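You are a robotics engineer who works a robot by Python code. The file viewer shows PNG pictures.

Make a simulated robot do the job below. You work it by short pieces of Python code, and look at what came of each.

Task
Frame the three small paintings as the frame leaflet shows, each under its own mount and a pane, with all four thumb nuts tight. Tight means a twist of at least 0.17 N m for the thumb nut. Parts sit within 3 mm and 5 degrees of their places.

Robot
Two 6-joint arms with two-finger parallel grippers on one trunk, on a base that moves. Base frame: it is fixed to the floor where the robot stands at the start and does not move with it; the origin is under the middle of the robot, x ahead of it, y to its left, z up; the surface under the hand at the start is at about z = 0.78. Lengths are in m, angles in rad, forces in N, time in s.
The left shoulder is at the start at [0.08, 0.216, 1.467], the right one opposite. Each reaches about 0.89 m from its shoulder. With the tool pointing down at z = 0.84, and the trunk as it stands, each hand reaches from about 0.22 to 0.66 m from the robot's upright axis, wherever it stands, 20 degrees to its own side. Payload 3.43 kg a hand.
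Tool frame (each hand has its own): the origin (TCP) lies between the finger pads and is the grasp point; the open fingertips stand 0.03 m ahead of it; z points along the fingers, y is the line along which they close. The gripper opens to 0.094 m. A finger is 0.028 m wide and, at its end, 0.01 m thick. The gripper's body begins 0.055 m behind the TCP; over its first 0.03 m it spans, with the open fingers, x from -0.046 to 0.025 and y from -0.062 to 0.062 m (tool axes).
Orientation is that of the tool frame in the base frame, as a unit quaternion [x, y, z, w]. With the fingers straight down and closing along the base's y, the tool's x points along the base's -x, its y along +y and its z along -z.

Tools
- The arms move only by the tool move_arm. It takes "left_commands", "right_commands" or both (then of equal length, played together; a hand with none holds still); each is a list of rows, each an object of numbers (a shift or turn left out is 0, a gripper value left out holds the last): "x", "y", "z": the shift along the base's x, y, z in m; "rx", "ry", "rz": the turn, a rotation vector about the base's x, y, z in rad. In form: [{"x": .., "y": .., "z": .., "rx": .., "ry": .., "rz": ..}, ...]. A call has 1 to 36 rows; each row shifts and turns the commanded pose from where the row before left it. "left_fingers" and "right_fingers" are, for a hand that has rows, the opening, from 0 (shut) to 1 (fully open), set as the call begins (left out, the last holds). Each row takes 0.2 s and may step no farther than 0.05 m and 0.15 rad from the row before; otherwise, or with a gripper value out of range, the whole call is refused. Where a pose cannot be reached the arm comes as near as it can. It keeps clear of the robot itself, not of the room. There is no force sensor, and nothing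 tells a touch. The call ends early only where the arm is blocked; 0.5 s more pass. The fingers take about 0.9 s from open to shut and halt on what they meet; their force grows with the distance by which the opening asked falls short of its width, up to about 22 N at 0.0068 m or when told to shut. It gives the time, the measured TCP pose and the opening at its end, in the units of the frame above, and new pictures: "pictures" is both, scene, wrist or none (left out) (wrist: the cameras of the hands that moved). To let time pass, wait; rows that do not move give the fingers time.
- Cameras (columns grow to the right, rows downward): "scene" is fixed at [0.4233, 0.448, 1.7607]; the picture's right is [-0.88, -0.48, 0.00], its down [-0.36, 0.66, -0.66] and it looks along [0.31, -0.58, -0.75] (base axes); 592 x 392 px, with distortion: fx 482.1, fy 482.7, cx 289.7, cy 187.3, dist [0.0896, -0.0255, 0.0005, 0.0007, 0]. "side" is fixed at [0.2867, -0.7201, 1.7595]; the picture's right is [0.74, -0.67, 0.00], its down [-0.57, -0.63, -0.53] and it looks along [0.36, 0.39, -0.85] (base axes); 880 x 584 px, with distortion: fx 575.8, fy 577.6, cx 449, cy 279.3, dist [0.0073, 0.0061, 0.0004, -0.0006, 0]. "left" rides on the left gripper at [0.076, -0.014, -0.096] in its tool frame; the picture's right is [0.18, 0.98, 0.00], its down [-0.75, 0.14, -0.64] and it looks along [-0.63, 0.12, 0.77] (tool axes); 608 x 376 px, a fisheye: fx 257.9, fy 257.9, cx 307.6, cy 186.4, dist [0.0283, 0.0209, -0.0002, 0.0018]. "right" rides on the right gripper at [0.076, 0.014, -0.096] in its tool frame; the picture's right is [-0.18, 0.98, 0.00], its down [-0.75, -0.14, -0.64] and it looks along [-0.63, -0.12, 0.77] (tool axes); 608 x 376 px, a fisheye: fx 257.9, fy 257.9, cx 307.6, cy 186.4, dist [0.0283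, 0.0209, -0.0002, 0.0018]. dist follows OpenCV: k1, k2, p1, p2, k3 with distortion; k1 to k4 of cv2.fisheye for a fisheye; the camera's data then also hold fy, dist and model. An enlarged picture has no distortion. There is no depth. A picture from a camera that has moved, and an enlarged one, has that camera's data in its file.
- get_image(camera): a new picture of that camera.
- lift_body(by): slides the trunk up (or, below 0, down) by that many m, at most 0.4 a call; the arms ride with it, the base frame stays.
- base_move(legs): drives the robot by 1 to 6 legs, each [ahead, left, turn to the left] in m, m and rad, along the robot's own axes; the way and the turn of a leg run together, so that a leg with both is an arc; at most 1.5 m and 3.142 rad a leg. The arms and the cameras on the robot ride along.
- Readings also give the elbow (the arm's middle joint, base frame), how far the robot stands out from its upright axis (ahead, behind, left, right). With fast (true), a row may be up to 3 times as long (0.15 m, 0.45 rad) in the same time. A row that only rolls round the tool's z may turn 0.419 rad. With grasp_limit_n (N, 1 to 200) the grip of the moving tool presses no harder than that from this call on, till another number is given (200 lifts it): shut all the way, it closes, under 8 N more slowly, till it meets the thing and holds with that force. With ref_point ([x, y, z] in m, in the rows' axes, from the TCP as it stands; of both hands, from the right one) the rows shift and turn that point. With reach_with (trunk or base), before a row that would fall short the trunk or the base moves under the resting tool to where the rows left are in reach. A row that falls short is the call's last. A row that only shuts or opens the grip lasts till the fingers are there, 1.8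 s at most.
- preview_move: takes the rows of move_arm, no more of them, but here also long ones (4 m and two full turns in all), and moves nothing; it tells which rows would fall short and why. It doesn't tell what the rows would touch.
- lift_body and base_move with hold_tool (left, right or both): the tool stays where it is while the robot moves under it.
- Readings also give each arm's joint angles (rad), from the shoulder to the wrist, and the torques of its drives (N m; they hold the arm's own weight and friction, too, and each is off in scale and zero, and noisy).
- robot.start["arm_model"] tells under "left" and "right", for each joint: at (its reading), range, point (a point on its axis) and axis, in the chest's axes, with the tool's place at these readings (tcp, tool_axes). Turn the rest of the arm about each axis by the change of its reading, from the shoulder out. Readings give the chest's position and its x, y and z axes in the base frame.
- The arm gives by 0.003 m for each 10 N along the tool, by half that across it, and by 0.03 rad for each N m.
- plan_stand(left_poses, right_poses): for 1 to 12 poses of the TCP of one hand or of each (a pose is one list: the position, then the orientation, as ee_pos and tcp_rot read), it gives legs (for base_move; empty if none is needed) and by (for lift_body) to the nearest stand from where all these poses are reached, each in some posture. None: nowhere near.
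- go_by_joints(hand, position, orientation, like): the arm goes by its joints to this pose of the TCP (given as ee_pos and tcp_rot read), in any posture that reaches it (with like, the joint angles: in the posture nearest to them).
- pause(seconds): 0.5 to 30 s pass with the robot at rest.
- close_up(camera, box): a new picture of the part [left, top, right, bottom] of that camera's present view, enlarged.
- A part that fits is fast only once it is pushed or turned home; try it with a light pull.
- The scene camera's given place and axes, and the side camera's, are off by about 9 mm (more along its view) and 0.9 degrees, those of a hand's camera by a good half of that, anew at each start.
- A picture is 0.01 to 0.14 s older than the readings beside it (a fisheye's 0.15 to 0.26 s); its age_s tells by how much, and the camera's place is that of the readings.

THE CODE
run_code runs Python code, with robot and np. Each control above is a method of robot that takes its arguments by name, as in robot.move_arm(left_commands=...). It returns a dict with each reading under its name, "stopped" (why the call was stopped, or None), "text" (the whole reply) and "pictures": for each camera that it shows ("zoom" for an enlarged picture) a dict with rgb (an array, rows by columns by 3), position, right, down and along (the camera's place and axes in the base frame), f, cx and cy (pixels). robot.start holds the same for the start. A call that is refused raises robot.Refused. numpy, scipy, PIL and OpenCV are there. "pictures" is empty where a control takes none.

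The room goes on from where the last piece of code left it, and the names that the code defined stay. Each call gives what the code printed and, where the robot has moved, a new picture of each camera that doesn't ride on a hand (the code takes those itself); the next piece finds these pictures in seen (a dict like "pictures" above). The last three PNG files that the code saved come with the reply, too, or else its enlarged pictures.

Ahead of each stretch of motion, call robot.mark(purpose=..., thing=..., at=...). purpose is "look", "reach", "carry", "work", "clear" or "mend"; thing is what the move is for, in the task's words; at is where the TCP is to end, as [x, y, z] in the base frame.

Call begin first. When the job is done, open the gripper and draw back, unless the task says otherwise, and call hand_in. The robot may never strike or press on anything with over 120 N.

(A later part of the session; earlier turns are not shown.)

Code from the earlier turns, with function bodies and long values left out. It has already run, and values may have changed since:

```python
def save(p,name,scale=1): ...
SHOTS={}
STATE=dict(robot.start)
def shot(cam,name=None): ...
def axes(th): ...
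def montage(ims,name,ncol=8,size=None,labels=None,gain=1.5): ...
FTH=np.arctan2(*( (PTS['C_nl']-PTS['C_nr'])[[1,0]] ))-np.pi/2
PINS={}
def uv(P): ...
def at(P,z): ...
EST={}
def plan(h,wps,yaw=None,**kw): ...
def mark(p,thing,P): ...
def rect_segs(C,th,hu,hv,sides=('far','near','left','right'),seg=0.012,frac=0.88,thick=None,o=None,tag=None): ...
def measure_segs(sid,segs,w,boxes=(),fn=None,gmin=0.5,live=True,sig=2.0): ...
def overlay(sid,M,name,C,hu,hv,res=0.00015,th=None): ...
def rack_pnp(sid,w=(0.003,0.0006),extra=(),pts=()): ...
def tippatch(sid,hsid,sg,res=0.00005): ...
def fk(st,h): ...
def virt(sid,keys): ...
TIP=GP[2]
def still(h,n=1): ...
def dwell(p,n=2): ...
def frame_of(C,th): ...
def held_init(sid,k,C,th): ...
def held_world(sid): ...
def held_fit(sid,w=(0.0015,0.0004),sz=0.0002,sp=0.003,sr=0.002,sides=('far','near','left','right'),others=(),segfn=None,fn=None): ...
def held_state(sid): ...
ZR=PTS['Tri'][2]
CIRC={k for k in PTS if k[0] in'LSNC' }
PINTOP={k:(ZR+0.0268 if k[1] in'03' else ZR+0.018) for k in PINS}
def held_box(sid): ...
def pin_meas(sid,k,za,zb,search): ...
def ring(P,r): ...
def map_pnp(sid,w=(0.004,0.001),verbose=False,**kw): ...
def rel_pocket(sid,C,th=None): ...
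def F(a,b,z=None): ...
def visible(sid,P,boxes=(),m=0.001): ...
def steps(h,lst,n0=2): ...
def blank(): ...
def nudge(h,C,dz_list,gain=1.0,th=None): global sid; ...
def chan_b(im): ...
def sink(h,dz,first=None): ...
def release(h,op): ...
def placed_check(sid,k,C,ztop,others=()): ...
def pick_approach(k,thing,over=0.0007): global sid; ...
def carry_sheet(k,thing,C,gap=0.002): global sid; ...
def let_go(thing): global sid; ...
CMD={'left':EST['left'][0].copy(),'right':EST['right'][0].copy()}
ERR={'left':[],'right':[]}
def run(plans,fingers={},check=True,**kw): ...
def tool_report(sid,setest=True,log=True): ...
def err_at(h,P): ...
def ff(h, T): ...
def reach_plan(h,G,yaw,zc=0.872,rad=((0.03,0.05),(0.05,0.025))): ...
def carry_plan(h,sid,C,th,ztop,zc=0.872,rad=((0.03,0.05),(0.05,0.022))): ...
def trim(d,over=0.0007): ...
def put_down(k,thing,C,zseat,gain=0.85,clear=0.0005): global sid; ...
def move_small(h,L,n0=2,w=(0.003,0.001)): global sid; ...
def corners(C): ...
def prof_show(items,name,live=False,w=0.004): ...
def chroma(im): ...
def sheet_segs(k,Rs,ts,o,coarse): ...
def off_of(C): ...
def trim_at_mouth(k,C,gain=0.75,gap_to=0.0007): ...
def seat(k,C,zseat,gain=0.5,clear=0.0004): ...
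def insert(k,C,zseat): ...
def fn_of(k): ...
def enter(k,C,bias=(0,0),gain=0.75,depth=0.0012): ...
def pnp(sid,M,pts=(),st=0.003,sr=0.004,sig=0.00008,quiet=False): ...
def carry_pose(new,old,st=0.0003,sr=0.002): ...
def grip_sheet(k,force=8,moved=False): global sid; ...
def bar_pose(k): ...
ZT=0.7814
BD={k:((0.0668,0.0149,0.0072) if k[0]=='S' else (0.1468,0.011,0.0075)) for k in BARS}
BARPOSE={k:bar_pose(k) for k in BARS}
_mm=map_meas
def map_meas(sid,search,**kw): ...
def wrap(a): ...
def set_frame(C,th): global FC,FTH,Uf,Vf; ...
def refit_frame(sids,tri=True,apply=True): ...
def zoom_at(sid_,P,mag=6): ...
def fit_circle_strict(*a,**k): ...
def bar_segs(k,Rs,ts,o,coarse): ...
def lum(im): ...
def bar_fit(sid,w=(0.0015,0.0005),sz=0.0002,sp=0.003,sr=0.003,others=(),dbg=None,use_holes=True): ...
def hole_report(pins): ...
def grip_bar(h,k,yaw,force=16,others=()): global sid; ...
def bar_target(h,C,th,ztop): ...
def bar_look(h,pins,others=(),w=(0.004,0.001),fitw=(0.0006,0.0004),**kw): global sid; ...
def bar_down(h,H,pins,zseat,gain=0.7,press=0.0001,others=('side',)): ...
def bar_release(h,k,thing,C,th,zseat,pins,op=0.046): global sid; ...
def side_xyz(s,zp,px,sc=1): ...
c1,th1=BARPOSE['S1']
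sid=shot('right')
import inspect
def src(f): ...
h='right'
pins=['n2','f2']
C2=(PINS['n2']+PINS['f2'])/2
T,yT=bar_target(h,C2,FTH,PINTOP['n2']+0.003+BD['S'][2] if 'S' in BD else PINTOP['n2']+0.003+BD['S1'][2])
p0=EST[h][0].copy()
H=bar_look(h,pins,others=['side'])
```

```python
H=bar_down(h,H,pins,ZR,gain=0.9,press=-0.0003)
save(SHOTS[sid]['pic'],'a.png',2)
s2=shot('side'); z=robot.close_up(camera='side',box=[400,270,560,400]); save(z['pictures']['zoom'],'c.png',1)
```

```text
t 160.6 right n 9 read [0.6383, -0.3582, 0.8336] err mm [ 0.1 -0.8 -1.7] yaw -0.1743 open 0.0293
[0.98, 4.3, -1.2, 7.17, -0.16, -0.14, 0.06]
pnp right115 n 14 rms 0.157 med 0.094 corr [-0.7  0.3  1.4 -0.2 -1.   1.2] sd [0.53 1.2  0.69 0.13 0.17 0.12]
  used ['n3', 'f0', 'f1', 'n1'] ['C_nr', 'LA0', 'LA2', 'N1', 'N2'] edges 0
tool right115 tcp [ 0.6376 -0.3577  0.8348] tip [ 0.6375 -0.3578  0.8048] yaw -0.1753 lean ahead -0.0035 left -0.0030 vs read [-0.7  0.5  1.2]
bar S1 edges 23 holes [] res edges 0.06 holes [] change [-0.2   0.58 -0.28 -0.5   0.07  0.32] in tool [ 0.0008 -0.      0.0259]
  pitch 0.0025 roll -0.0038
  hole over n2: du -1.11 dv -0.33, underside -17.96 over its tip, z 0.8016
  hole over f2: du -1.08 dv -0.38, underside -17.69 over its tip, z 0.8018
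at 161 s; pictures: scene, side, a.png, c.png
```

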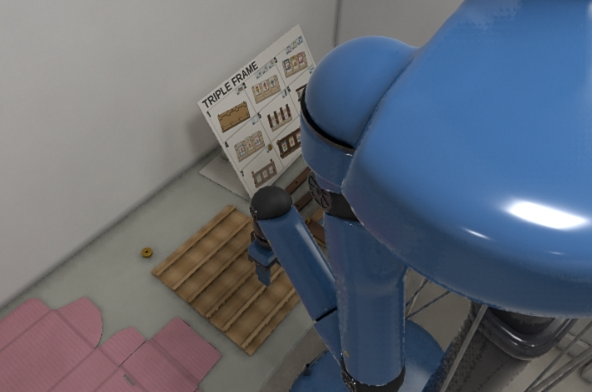

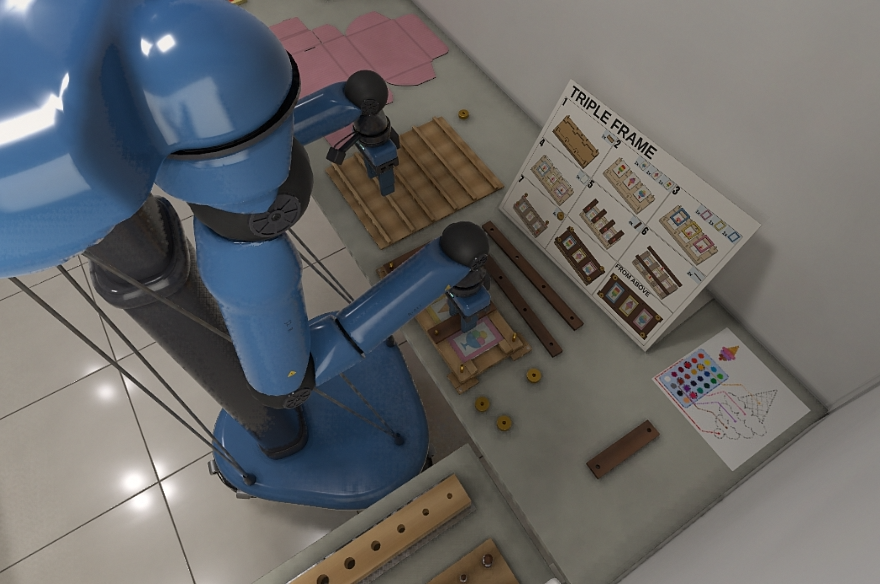

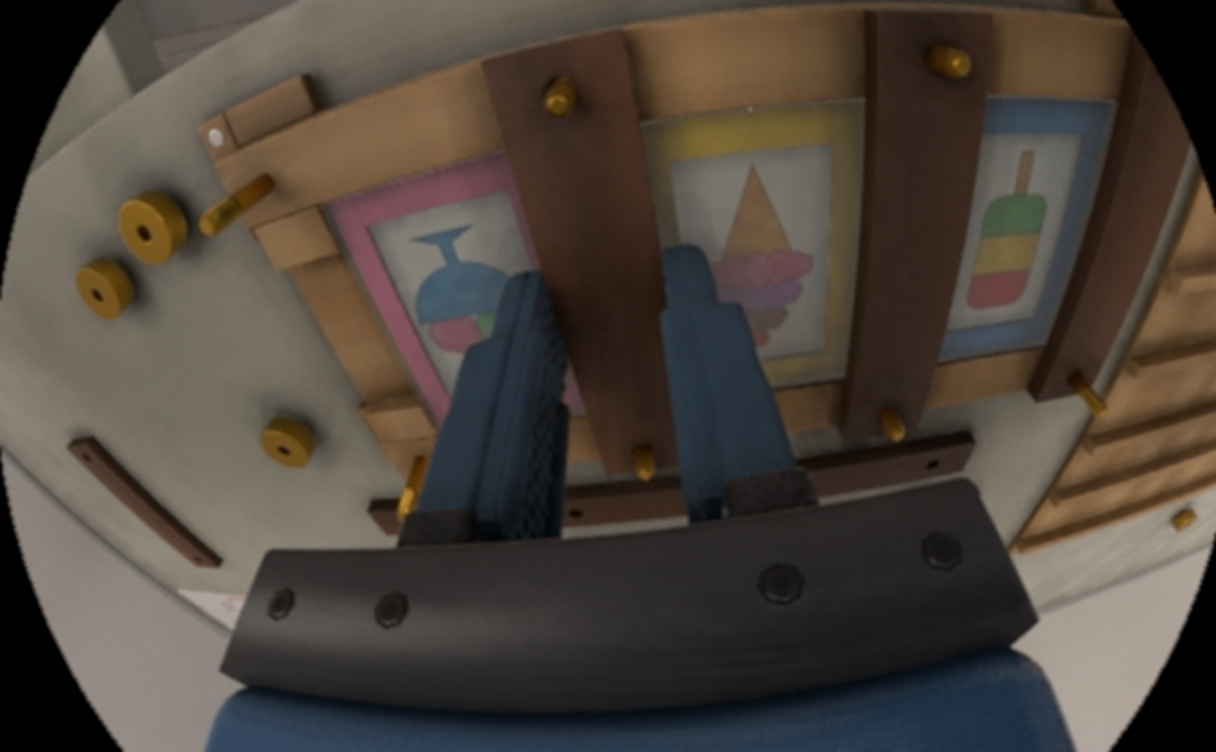

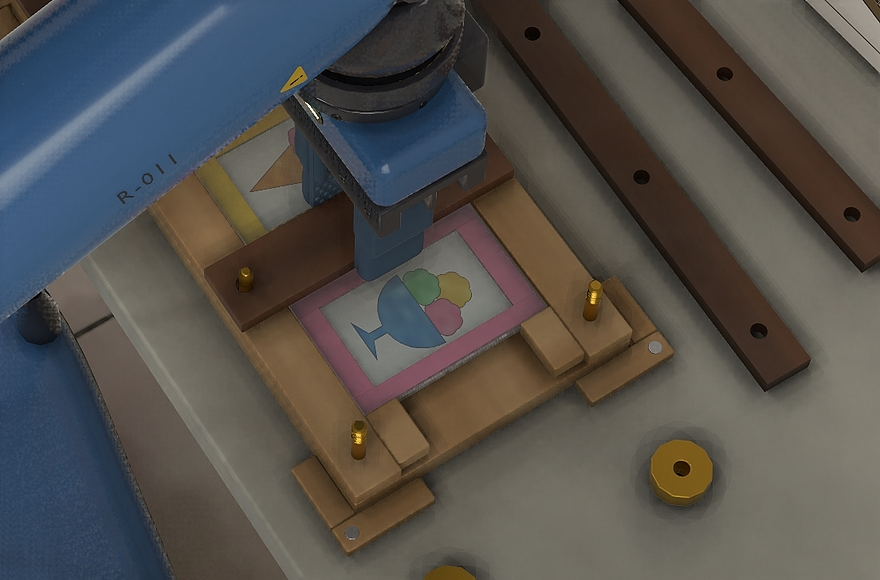

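```python
bar_release(h,'S1','short bar',C2,FTH,ZR,pins)
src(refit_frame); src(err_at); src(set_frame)
for e in ERR['right']: print(np.round(e[0],3),np.round(e[1]*1e3,1))
save(SHOTS[sid]['pic'],'a.png',2)
```

```text
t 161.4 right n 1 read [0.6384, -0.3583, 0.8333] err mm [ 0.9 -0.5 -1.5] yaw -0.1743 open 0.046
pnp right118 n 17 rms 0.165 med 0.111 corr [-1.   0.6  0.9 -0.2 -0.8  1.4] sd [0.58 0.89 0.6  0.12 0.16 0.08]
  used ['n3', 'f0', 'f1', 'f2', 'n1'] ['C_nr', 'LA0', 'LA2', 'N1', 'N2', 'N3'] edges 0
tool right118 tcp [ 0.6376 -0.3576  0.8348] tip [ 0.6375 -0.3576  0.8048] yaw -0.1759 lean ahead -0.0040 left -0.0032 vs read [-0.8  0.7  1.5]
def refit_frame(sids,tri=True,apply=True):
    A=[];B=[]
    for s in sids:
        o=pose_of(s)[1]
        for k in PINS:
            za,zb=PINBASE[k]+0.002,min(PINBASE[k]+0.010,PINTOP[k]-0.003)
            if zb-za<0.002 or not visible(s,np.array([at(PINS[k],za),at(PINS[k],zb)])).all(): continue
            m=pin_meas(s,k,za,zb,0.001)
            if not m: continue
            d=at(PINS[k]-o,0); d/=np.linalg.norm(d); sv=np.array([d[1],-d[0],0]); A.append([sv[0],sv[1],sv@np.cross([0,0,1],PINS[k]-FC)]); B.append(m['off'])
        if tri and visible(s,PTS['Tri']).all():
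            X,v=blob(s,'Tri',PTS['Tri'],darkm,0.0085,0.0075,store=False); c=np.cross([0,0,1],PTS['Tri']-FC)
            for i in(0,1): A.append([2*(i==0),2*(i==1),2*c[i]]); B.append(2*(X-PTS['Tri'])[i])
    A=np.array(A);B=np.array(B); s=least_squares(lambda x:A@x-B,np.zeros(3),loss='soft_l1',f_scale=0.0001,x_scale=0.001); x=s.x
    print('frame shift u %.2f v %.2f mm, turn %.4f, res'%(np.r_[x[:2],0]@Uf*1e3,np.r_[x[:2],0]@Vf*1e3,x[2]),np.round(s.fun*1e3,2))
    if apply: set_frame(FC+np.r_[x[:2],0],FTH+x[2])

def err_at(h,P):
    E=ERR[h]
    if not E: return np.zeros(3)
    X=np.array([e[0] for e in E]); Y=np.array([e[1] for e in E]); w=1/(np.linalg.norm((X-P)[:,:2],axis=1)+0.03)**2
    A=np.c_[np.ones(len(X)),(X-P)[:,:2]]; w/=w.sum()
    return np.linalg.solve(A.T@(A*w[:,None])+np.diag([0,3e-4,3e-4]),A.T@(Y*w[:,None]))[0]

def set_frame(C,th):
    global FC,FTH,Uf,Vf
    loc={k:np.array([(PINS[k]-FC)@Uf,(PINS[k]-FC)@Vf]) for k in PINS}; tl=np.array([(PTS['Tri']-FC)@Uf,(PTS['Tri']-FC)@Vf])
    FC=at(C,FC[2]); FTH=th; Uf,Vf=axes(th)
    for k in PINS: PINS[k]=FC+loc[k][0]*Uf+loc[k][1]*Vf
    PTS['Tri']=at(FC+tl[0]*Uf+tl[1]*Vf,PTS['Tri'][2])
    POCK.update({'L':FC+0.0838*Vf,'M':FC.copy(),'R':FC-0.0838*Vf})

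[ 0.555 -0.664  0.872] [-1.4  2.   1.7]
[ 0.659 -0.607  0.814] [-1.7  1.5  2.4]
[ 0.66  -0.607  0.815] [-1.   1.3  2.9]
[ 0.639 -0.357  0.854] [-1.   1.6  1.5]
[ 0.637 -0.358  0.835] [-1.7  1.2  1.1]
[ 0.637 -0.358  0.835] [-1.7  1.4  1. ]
at 161 s; pictures: scene, side, a.png
```

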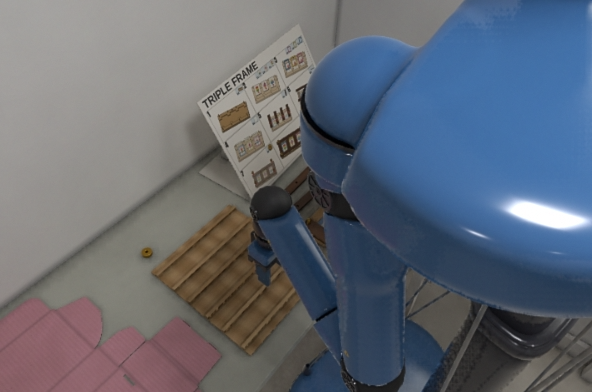

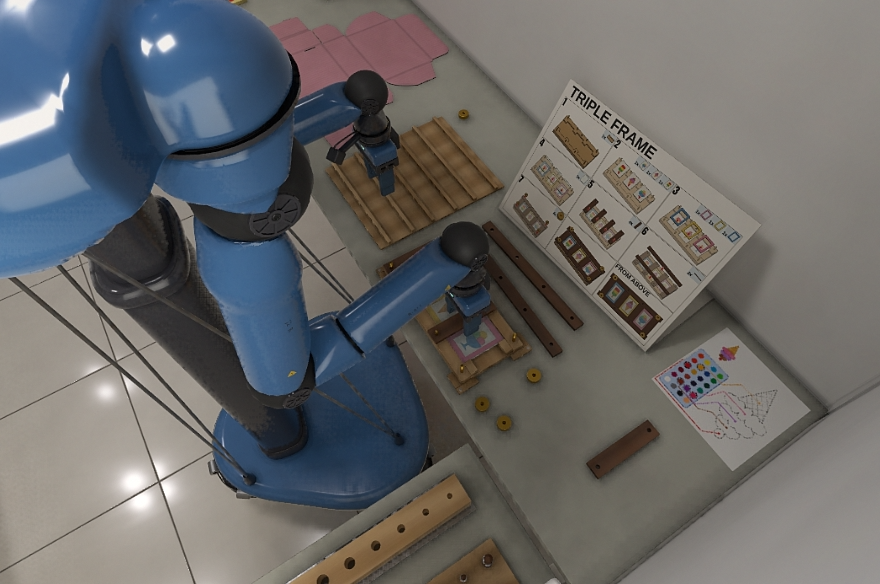

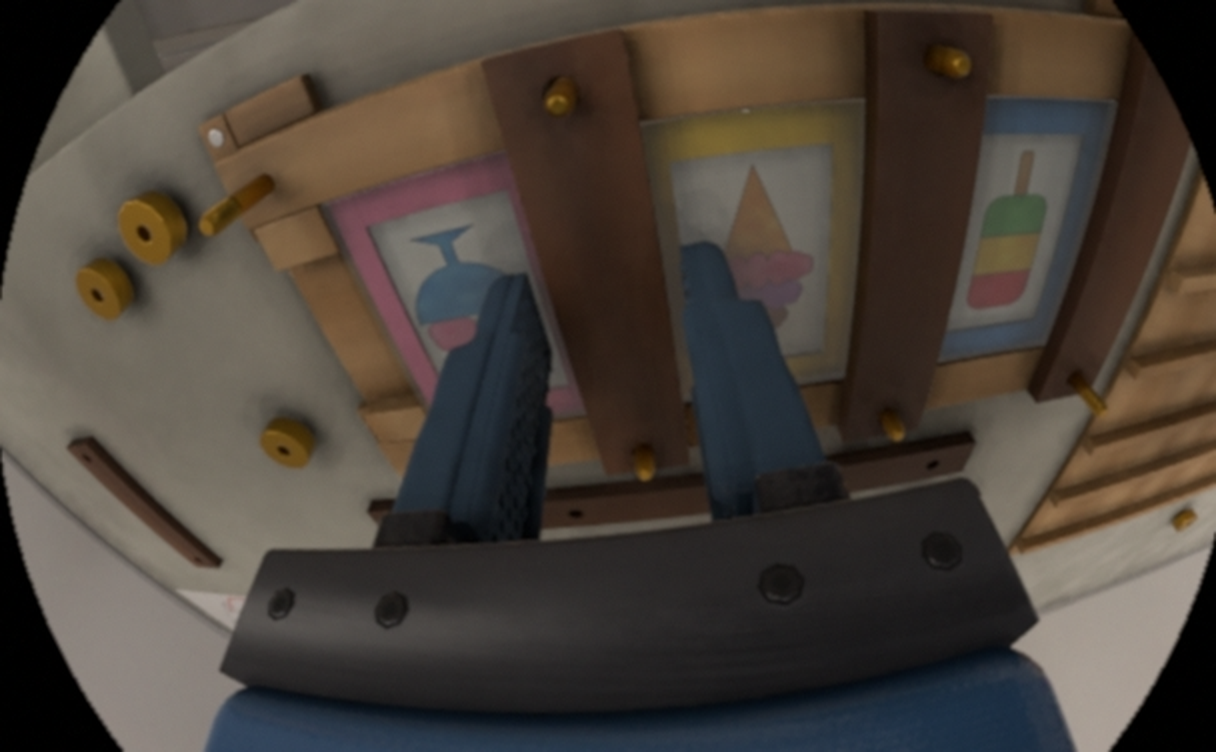

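```python
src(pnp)
def pnp_static(s,w=(0.002,0.001)):
    for ww in w:
        M,pts,tags=map_meas(s,ww); M=[m for m in M if 'pin' not in m]; pp=[(p,t) for p,t in zip(pts,tags) if t!='Tri']
        pnp(s,M,[p[0] for p in pp],quiet=ww!=w[-1],sr=0.0025)
    print('  static',[p[1] for p in pp],len(M))
pnp_static(sid); tool_report(sid,setest=False,log=False)
sl=shot('left'); pnp_static(sl,(0.004,0.001)); tool_report(sl,setest=False,log=False)
ss=shot('side')
refit_frame([sid],apply=False); refit_frame([sid,sl],apply=False); refit_frame([sid,sl,ss],apply=False)
blank()
```

```text
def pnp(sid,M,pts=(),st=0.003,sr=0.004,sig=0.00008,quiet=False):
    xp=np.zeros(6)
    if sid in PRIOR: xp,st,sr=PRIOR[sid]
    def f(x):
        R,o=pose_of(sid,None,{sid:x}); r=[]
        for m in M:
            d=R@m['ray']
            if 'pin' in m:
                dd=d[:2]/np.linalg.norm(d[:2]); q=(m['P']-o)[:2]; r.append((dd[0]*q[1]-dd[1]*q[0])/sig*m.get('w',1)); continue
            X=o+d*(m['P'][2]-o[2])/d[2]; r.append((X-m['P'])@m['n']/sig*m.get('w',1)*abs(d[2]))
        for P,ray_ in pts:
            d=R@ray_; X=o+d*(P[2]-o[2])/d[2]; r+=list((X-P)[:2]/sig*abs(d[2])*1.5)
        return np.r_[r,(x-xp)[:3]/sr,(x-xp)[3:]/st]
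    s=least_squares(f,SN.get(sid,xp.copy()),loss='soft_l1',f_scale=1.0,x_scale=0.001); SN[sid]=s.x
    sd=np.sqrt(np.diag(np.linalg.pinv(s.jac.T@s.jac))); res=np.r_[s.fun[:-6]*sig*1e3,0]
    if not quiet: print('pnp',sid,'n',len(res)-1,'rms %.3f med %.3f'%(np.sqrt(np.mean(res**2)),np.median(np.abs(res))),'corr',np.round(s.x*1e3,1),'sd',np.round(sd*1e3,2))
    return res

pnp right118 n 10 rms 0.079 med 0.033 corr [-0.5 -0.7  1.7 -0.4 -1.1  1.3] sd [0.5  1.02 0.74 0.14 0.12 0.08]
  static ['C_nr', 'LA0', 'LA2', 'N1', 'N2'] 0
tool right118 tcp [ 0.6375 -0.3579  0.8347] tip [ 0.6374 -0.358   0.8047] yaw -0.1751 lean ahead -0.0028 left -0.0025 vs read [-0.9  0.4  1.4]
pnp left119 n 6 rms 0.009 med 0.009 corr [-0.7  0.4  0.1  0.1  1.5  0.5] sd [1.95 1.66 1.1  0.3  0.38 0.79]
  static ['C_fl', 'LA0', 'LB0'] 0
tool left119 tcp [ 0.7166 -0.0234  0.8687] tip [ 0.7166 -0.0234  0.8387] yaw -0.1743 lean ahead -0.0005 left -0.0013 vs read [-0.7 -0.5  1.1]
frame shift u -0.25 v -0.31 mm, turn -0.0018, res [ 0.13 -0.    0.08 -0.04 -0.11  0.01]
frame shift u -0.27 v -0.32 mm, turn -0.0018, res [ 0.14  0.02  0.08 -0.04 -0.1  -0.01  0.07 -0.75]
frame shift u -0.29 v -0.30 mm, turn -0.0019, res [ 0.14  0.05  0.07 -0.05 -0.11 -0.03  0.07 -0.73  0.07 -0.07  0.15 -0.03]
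at 161 s; pictures: z.png
```

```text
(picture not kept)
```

```python
refit_frame([sid,sl,ss],tri=False,apply=True)
map_pnp(sid,w=(0.001,)); tool_report(sid,log=False)
c,th2=BARPOSE['S2']; p0=EST[h][0].copy()
G=ff(h,at(c,ZT+0.003+TIP)); print(G,th2,uv(G))
mark('reach','short bar',G)
r=run({h:dwell(plan(h,[at(p0,0.874),at(G,0.874),G],th2,rad=[(0.022,0.04),(0.09,0.035)],s0=0.008,s1=0.004,yspan=(0.17,0.8)))})
old=sid; sid=shot(h); map_pnp(sid); tool_report(sid); print((EST[h][0]-c)@np.array(axes(th2)).T*1e3)
save(SHOTS[sid]['pic'],'a.png',2)
```

```text
frame shift u -0.29 v -0.30 mm, turn -0.0019, res [ 0.14  0.05  0.07 -0.05 -0.11 -0.03  0.07 -0.71  0.07 -0.07  0.14 -0.03]
pnp right118 n 17 rms 0.068 med 0.030 corr [-0.5 -0.6  1.6 -0.4 -1.1  1.3] sd [0.46 0.64 0.4  0.06 0.07 0.07]
  used ['n3', 'f0', 'f1', 'f2', 'n1'] ['C_nr', 'LA0', 'LA2', 'N1', 'N2', 'N3'] edges 0
tool right118 tcp [ 0.6375 -0.3579  0.8347] tip [ 0.6374 -0.358   0.8047] yaw -0.1752 lean ahead -0.0029 left -0.0025 vs read [-0.9  0.4  1.4]
[ 0.6774 -0.7074  0.812 ] -0.16925459798538187 [ 0.7971 -0.5691]
t 164.9 right n 17 read [0.6761, -0.7073, 0.8104] err mm [-1.3  0.1 -1.6] yaw -0.1641 open 0.046
pnp right121 n 17 rms 0.084 med 0.026 corr [-1.4 -3.7  0.5  0.7  1.6  0.3] sd [0.98 4.56 0.71 0.06 0.07 0.37]
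  used [] ['LB3', 'S2f', 'S2n'] edges 11
tool right121 tcp [ 0.677  -0.7054  0.812 ] tip [ 0.6771 -0.7054  0.7821] yaw -0.1676 lean ahead 0.0055 left -0.0013 vs read [0.9 1.9 1.6]
[-1.0205  1.479 ]
at 165 s; pictures: scene, side, a.png
```

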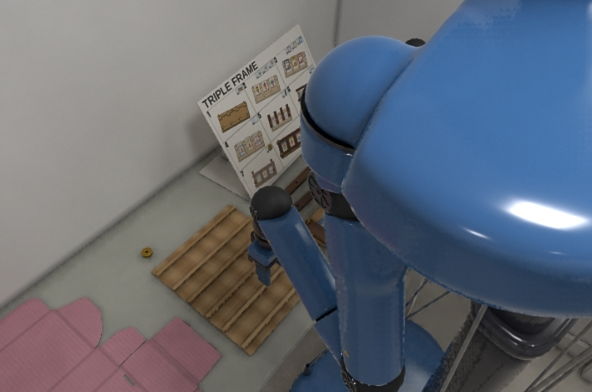

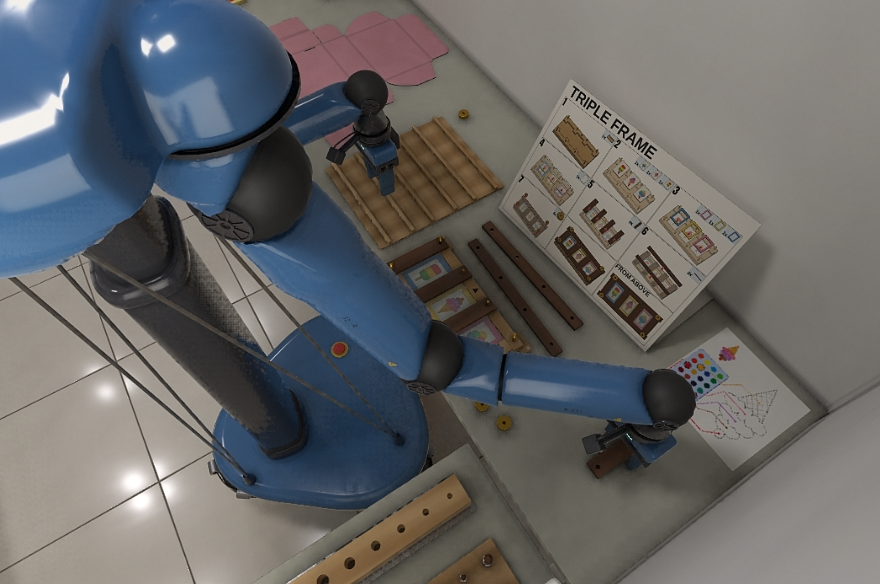

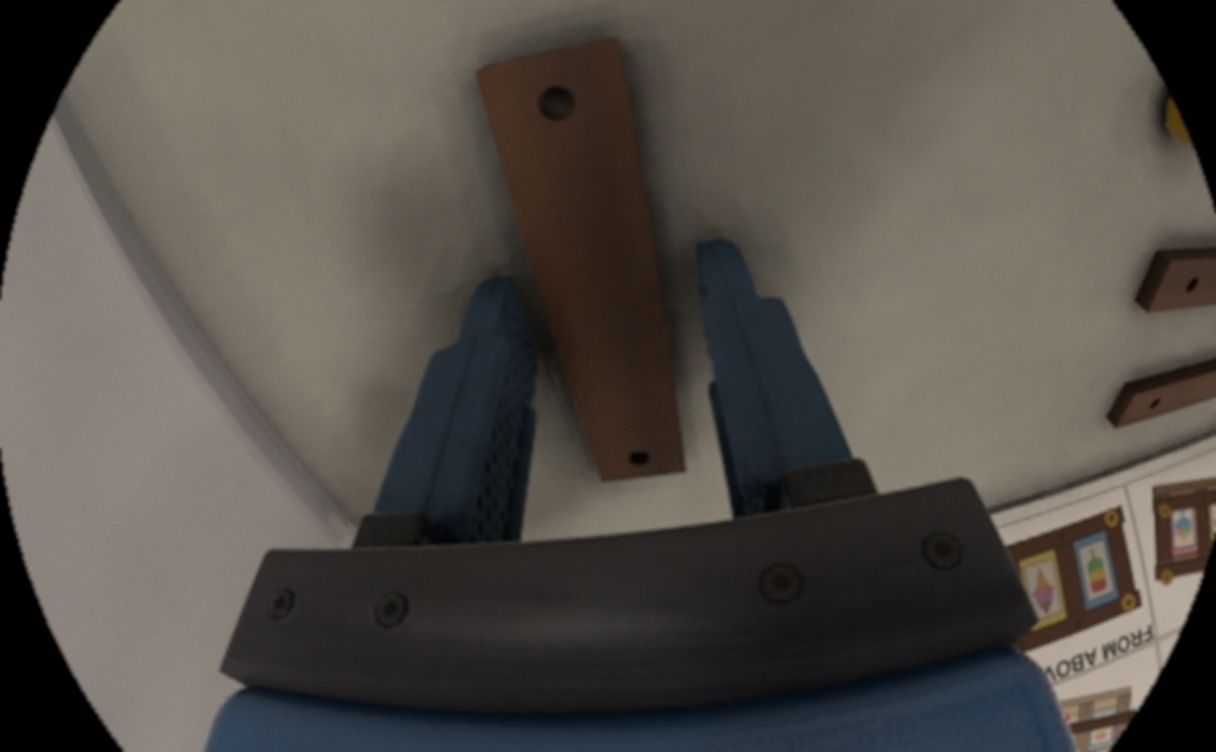

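```python
grip_bar('right','S2',th2)
pins=['n3','f3']; C3=(PINS['n3']+PINS['f3'])/2
T,yT=bar_target(h,C3,FTH,PINTOP['n3']+0.0035+BD['S2'][2])
p0=EST[h][0].copy(); print(T,yT)
```

```text
t 166.5 right n 1 read [0.6762, -0.7071, 0.8104] err mm [-0.9 -1.7 -1.6] yaw -0.1641 open 0.0291
pnp right122 n 2 rms 0.002 med 0.002 corr [-0.3 -5.5  0.3  0.7  1.4  0.3] sd [2.2  2.94 1.55 0.38 0.38 0.39]
  used [] ['LB3'] edges 0
tool right122 tcp [ 0.677  -0.7053  0.8122] tip [ 0.6772 -0.7054  0.7822] yaw -0.1678 lean ahead 0.0061 left 0.0006 vs read [0.8 1.8 1.8]
bar S2 edges 12 holes [('ri', -56), ('ri', 56)] res edges 0.19 holes [-0.03  0.01 -0.    0.01] change [-0.48  1.59  8.19 -0.6   1.49  0.11] in tool [-0.0004 -0.0001  0.0234]
[ 0.6221 -0.4387  0.862 ] -0.1801532134818699
at 166 s; pictures: scene, side, b.png
```

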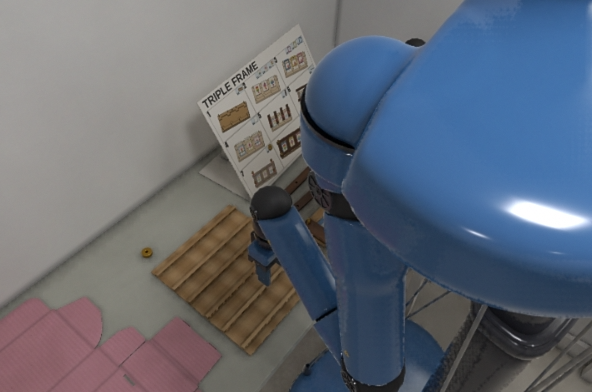

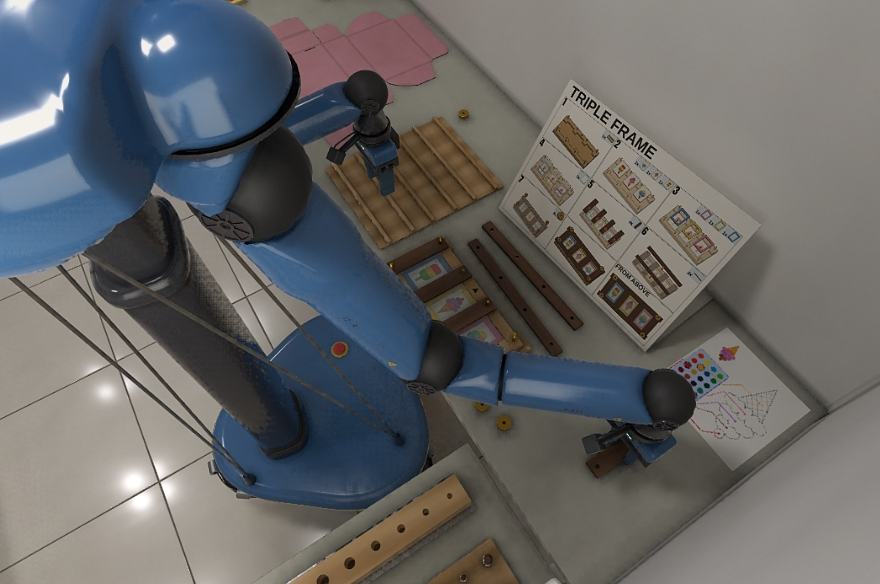

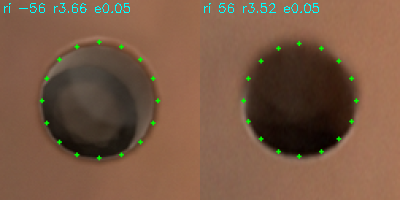

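```python
mark('carry','short bar',at(T,ZR+0.0072+0.0234))
r=run({h:dwell(plan(h,[at(p0,0.877),at(T,0.877),T],yT,rad=[(0.04,0.07),(0.04,0.012)],s0=0.005,s1=0.003,yspan=(0.17,0.8)))})
H=bar_look(h,pins,others=['side'],fitw=(0.001,0.0004),sz=0.0004,sp=0.005)
refit_frame([sid],tri=False,apply=False)
save(SHOTS[sid]['pic'],'a.png',2)
```

```text
t 169.5 right n 15 read [0.6228, -0.441, 0.8602] err mm [ 0.7 -2.3 -1.8] yaw -0.1743 open 0.0291
pnp right123 n 17 rms 0.030 med 0.023 corr [-1.6  1.4 -0.1 -0.5  0.9  0.9] sd [0.41 0.65 0.26 0.06 0.06 0.06]
  used ['n2', 'f1', 'f2'] ['C_nr', 'LA0', 'LA1', 'LA3', 'N2', 'N3', 'Tri'] edges 0
tool right123 tcp [ 0.6232 -0.4395  0.861 ] tip [ 0.6232 -0.4395  0.831 ] yaw -0.1761 lean ahead -0.0004 left -0.0011 vs read [0.4 1.5 0.8]
bar S2 edges 20 holes [('ri', -56), ('ri', 56), ('si', -56)] res edges 0.07 holes [-0.01 -0.03  0.   -0.01 -0.01 -0.02] change [ 0.42 -7.14  0.18  0.27  0.02 -0.58] in tool [-0.0007 -0.0001  0.024 ]
  pitch -0.0010 roll -0.0017
  hole over n3: du 0.75 dv 0.57, underside 1.49 over its tip, z 0.8298
  hole over f3: du 0.78 dv 1.05, underside 1.38 over its tip, z 0.8297
frame shift u -0.02 v 0.03 mm, turn -0.0003, res [ 0.01  0.02 -0.03  0.01]
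at 170 s; pictures: scene, side, b.png, a.png
```

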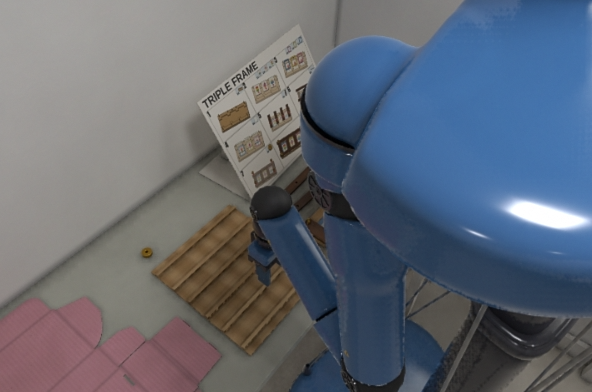

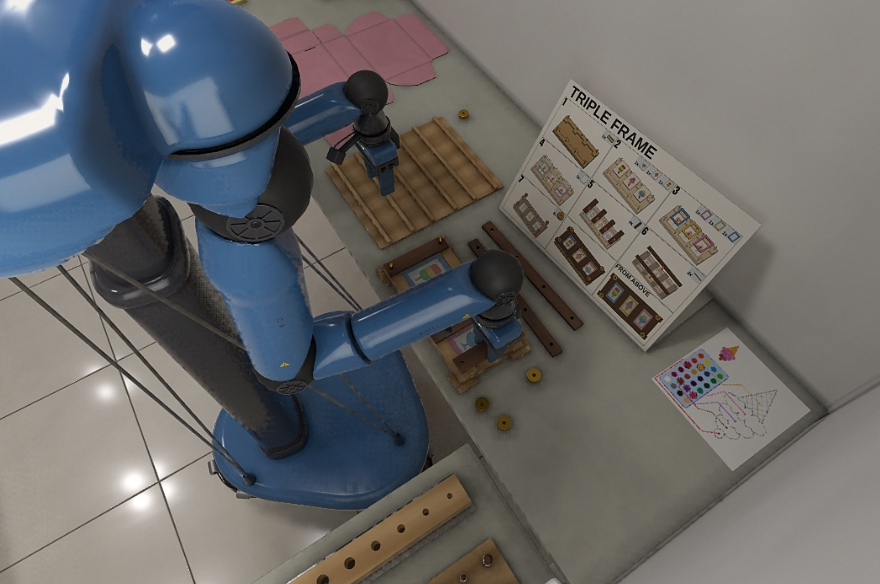

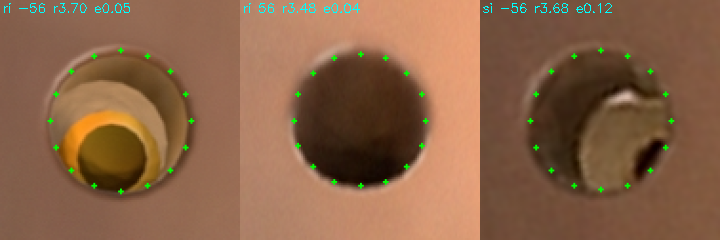

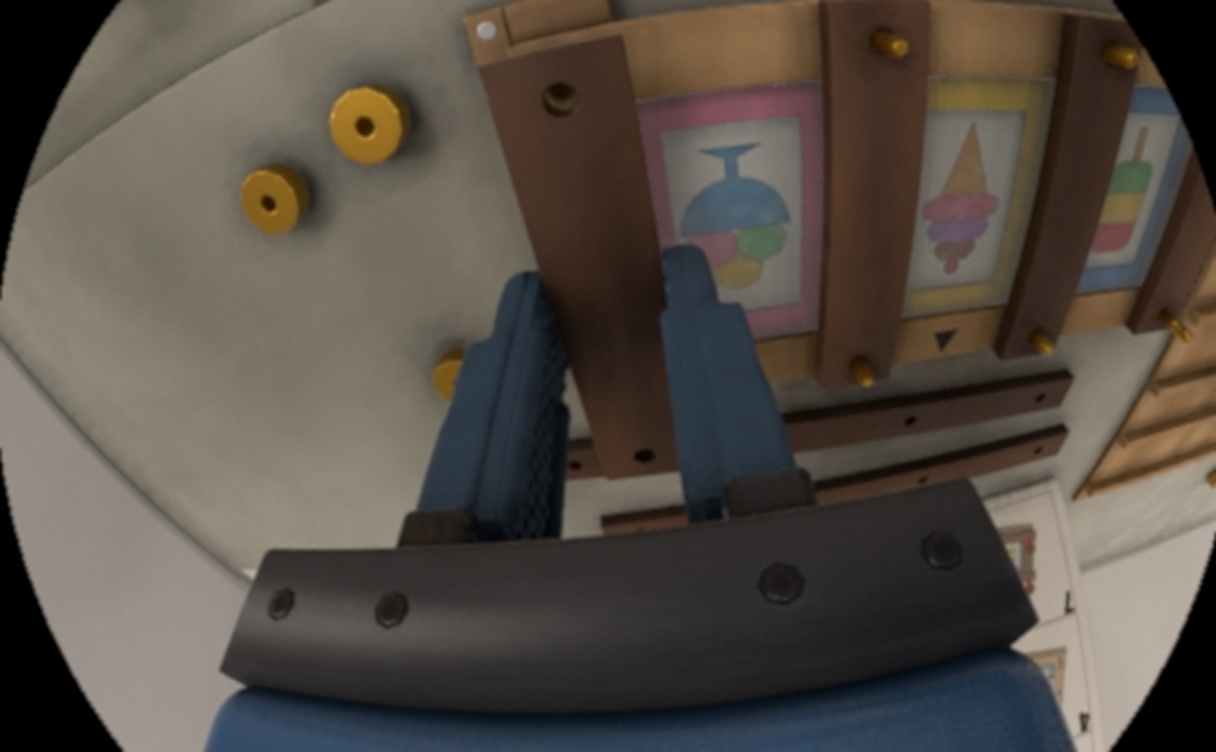

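```python
def look_fit(pins,others=('side',),**kw):
    dbg=[]; bar_fit(sid,w=kw.pop('fitw',(0.0006,0.0004)),dbg=dbg,others=[shot(o) for o in others],**kw); ts,yw,p,r=held_state(sid); print('  pitch %.4f roll %.4f'%(p,r))
    if dbg: montage([d[0] for d in dbg],'b.png',10,(300,300),[d[1] for d in dbg],gain=2)
    return hole_report(pins)
move_small(h,[[-0.7,-0.78,-0.2,0.0]])
H=look_fit(pins)
```

```text
t 170.2 right n 3 read [0.6227, -0.441, 0.8602] err mm [ 0.3 -0.8 -0.6] yaw -0.1743 open 0.0291
pnp right125 n 17 rms 0.037 med 0.028 corr [-1.8  1.5 -0.2 -0.4  0.8  1. ] sd [0.44 0.67 0.27 0.06 0.06 0.06]
  used ['n2', 'f1', 'f2'] ['C_nr', 'LA0', 'LA1', 'LA3', 'N2', 'N3', 'Tri'] edges 0
tool right125 tcp [ 0.6232 -0.4395  0.8611] tip [ 0.6232 -0.4395  0.8311] yaw -0.1761 lean ahead -0.0009 left -0.0013 vs read [0.5 1.5 0.9]
cmd [-0.7  -0.78 -0.2 ] 0.0000 got [-0.06 -0.02  0.16] 0.0000 [0.103, -0.251, 0.0, 2.159, 0.0, -1.909, -0.269] [1.06, 5.27, -1.22, 7.08, -0.14, -0.11, 0.06]
bar S2 edges 20 holes [('ri', -56), ('ri', 56)] res edges 0.05 holes [-0.01 -0.04  0.   -0.01] change [ 0.31 -0.28 -0.19  0.02  0.01 -0.03] in tool [-0.0007 -0.0001  0.024 ]
  pitch -0.0012 roll -0.0016
  hole over n3: du 0.70 dv 0.57, underside 1.63 over its tip, z 0.8299
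  hole over f3: du 0.74 dv 1.03, underside 1.50 over its tip, z 0.8298
at 170 s; pictures: scene, side, b.png
```

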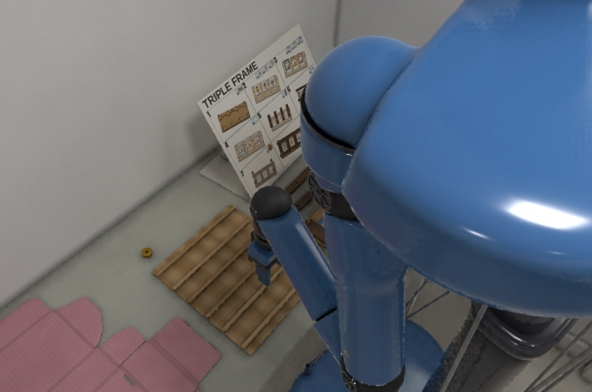

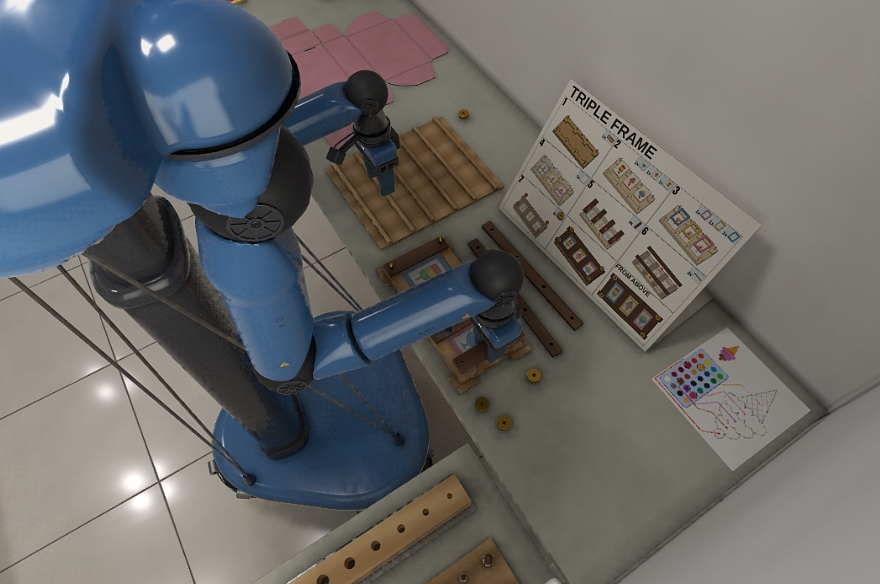

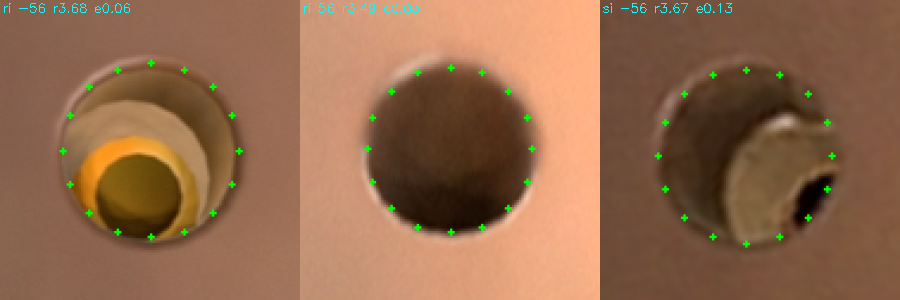

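```python
move_small(h,[[-0.1,-0.5,-0.6,-0.002]])
H=look_fit(pins)
```

```text
t 170.9 right n 3 read [0.6209, -0.4414, 0.8596] err mm [-2.1 -1.4 -0.9] yaw -0.1743 open 0.0291
pnp right127 n 17 rms 0.039 med 0.018 corr [-0.4 -0.6 -0.5 -0.4 -0.6  0.9] sd [0.46 0.68 0.25 0.06 0.06 0.06]
  used ['n2', 'f1', 'f2'] ['C_nr', 'LA0', 'LA1', 'LA3', 'N2', 'N3', 'Tri'] edges 0
tool right127 tcp [ 0.6224 -0.44    0.8607] tip [ 0.6224 -0.4401  0.8308] yaw -0.1760 lean ahead 0.0001 left -0.0014 vs read [1.5 1.4 1.1]
cmd [-0.1 -0.5 -0.6] -0.0020 got [-0.7  -0.69 -0.37] 0.0001 [0.106, -0.253, 0.0, 2.161, 0.0, -1.908, -0.272] [0.91, 5.07, -1.17, 7.09, -0.14, -0.12, 0.06]
bar S2 edges 20 holes [('ri', -56), ('ri', 56), ('si', -56)] res edges 0.04 holes [ 0.01 -0.15  0.   -0.01 -0.04  0.05] change [ 0.36  1.71 -1.13 -0.09 -0.    0.11] in tool [-0.0006 -0.0001  0.0239]
  pitch -0.0019 roll -0.0014
  hole over n3: du -0.10 dv -0.06, underside 1.42 over its tip, z 0.8297
  hole over f3: du -0.07 dv 0.28, underside 1.21 over its tip, z 0.8295
at 171 s; pictures: scene, side, b.png
```

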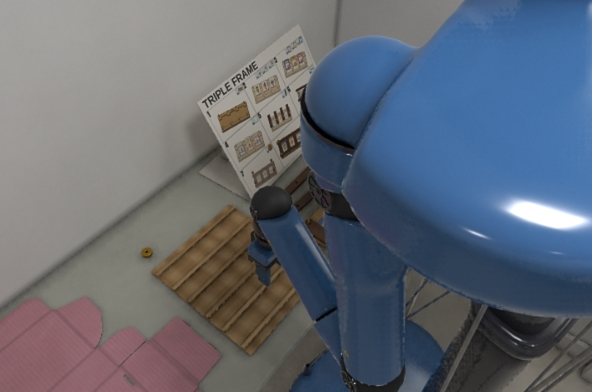

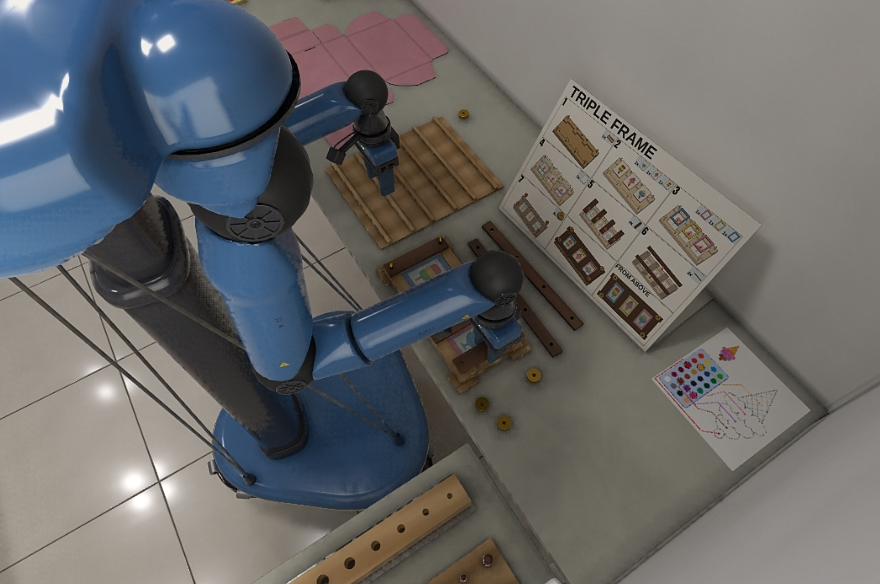

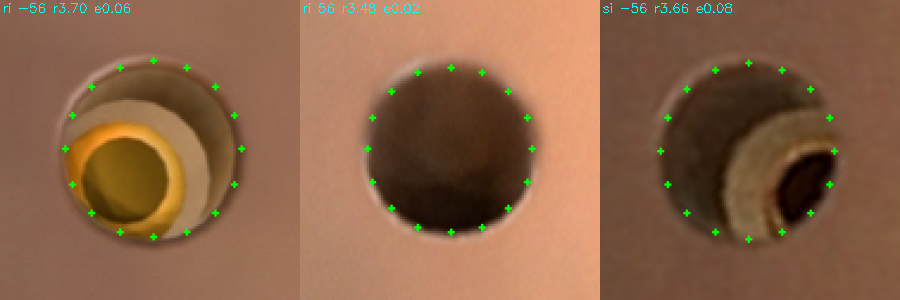

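```python
move_small(h,[[0,0,-1.5],[0,0,-1.8]])
H=look_fit(pins,sp=0.01,sz=0.0005)
```

```text
t 171.8 right n 4 read [0.6212, -0.4412, 0.857] err mm [-1.2 -1.1 -0.4] yaw -0.1743 open 0.0291
pnp right129 n 17 rms 0.028 med 0.020 corr [-1.   0.6 -1.6 -0.1  1.4  0.6] sd [0.41 0.64 0.26 0.06 0.06 0.06]
  used ['n2', 'f1', 'f2'] ['C_nr', 'LA0', 'LA1', 'LA3', 'N2', 'N3', 'Tri'] edges 0
tool right129 tcp [ 0.6217 -0.4406  0.8585] tip [ 0.6217 -0.4406  0.8286] yaw -0.1760 lean ahead -0.0012 left -0.0009 vs read [0.5 0.6 1.5]
cmd [ 0.   0.  -3.3] 0.0000 got [-0.54 -0.64 -2.21] -0.0000 [0.11, -0.255, 0.0, 2.155, 0.0, -1.901, -0.276] [0.88, 5.02, -1.18, 7.23, -0.18, -0.12, 0.07]
bar S2 edges 20 holes [('ri', -56), ('ri', 56), ('si', -56)] res edges 0.07 holes [ 0.01 -0.1  -0.01 -0.01 -0.05  0.03] change [ 0.05 -2.14  1.12 -0.05  0.   -0.01] in tool [-0.0006 -0.0001  0.0239]
  pitch -0.0010 roll -0.0008
  hole over n3: du -0.68 dv -0.76, underside -0.85 over its tip, z 0.8275
  hole over f3: du -0.64 dv -0.30, underside -0.97 over its tip, z 0.8273
at 172 s; pictures: scene, side, b.png
```

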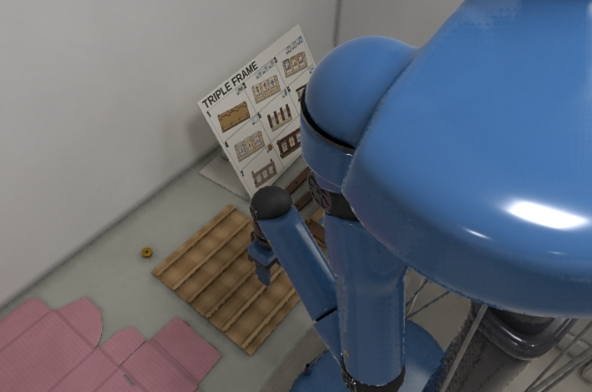

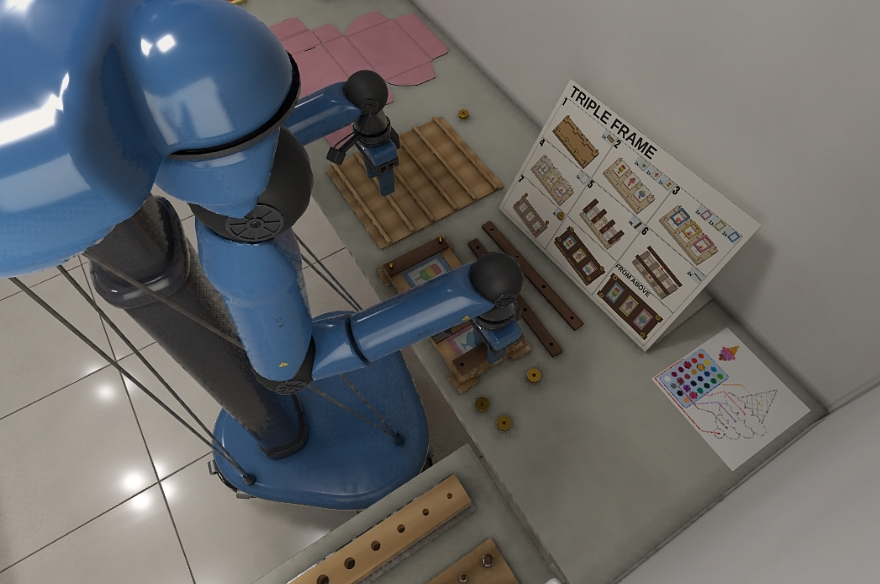

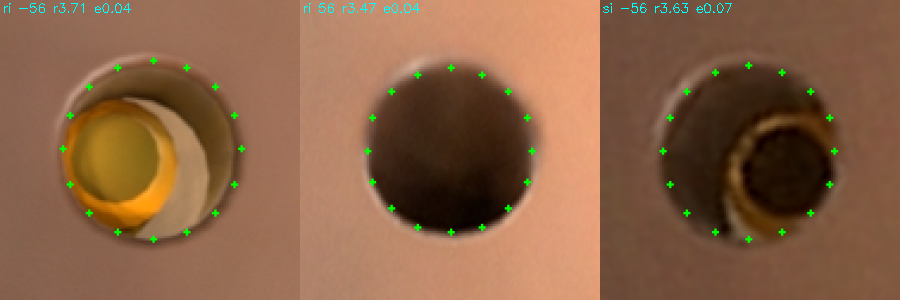

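```python
move_small(h,[[0.6,0.6,-0.3],[0,0,-1.0],[0,0,-1.7]])
H=look_fit(pins,sp=0.01,sz=0.0005)
```

```text
t 172.9 right n 5 read [0.621, -0.4424, 0.8539] err mm [-1.4 -2.3 -1.6] yaw -0.1743 open 0.0291
pnp right131 n 17 rms 0.036 med 0.025 corr [-1.4 -0.6 -0.1 -0.1  0.7  0.5] sd [0.42 0.66 0.28 0.06 0.06 0.07]
  used ['n2', 'f1', 'f2'] ['C_nr', 'LA0', 'LA1', 'LA3', 'N2', 'N3', 'Tri'] edges 0
tool right131 tcp [ 0.6219 -0.4406  0.8549] tip [ 0.6218 -0.4407  0.8249] yaw -0.1760 lean ahead -0.0012 left -0.0012 vs read [0.9 1.8 1. ]
cmd [ 0.6  0.6 -3. ] 0.0000 got [ 0.14 -0.02 -3.65] -0.0000 [0.11, -0.257, 0.0, 2.145, 0.0, -1.888, -0.276] [0.86, 4.92, -1.12, 7.43, -0.18, -0.11, 0.07]
bar S2 edges 20 holes [('ri', -56), ('ri', 56), ('si', -56)] res edges 0.07 holes [ 0.01 -0.13 -0.01 -0.01 -0.07  0.03] change [ 0.09  0.27 -0.66 -0.01 -0.04 -0.04] in tool [-0.0005 -0.0001  0.024 ]
  pitch -0.0014 roll -0.0010
  hole over n3: du -0.55 dv -0.78, underside -4.53 over its tip, z 0.8238
  hole over f3: du -0.52 dv -0.40, underside -4.68 over its tip, z 0.8236
at 173 s; pictures: scene, side, b.png
```

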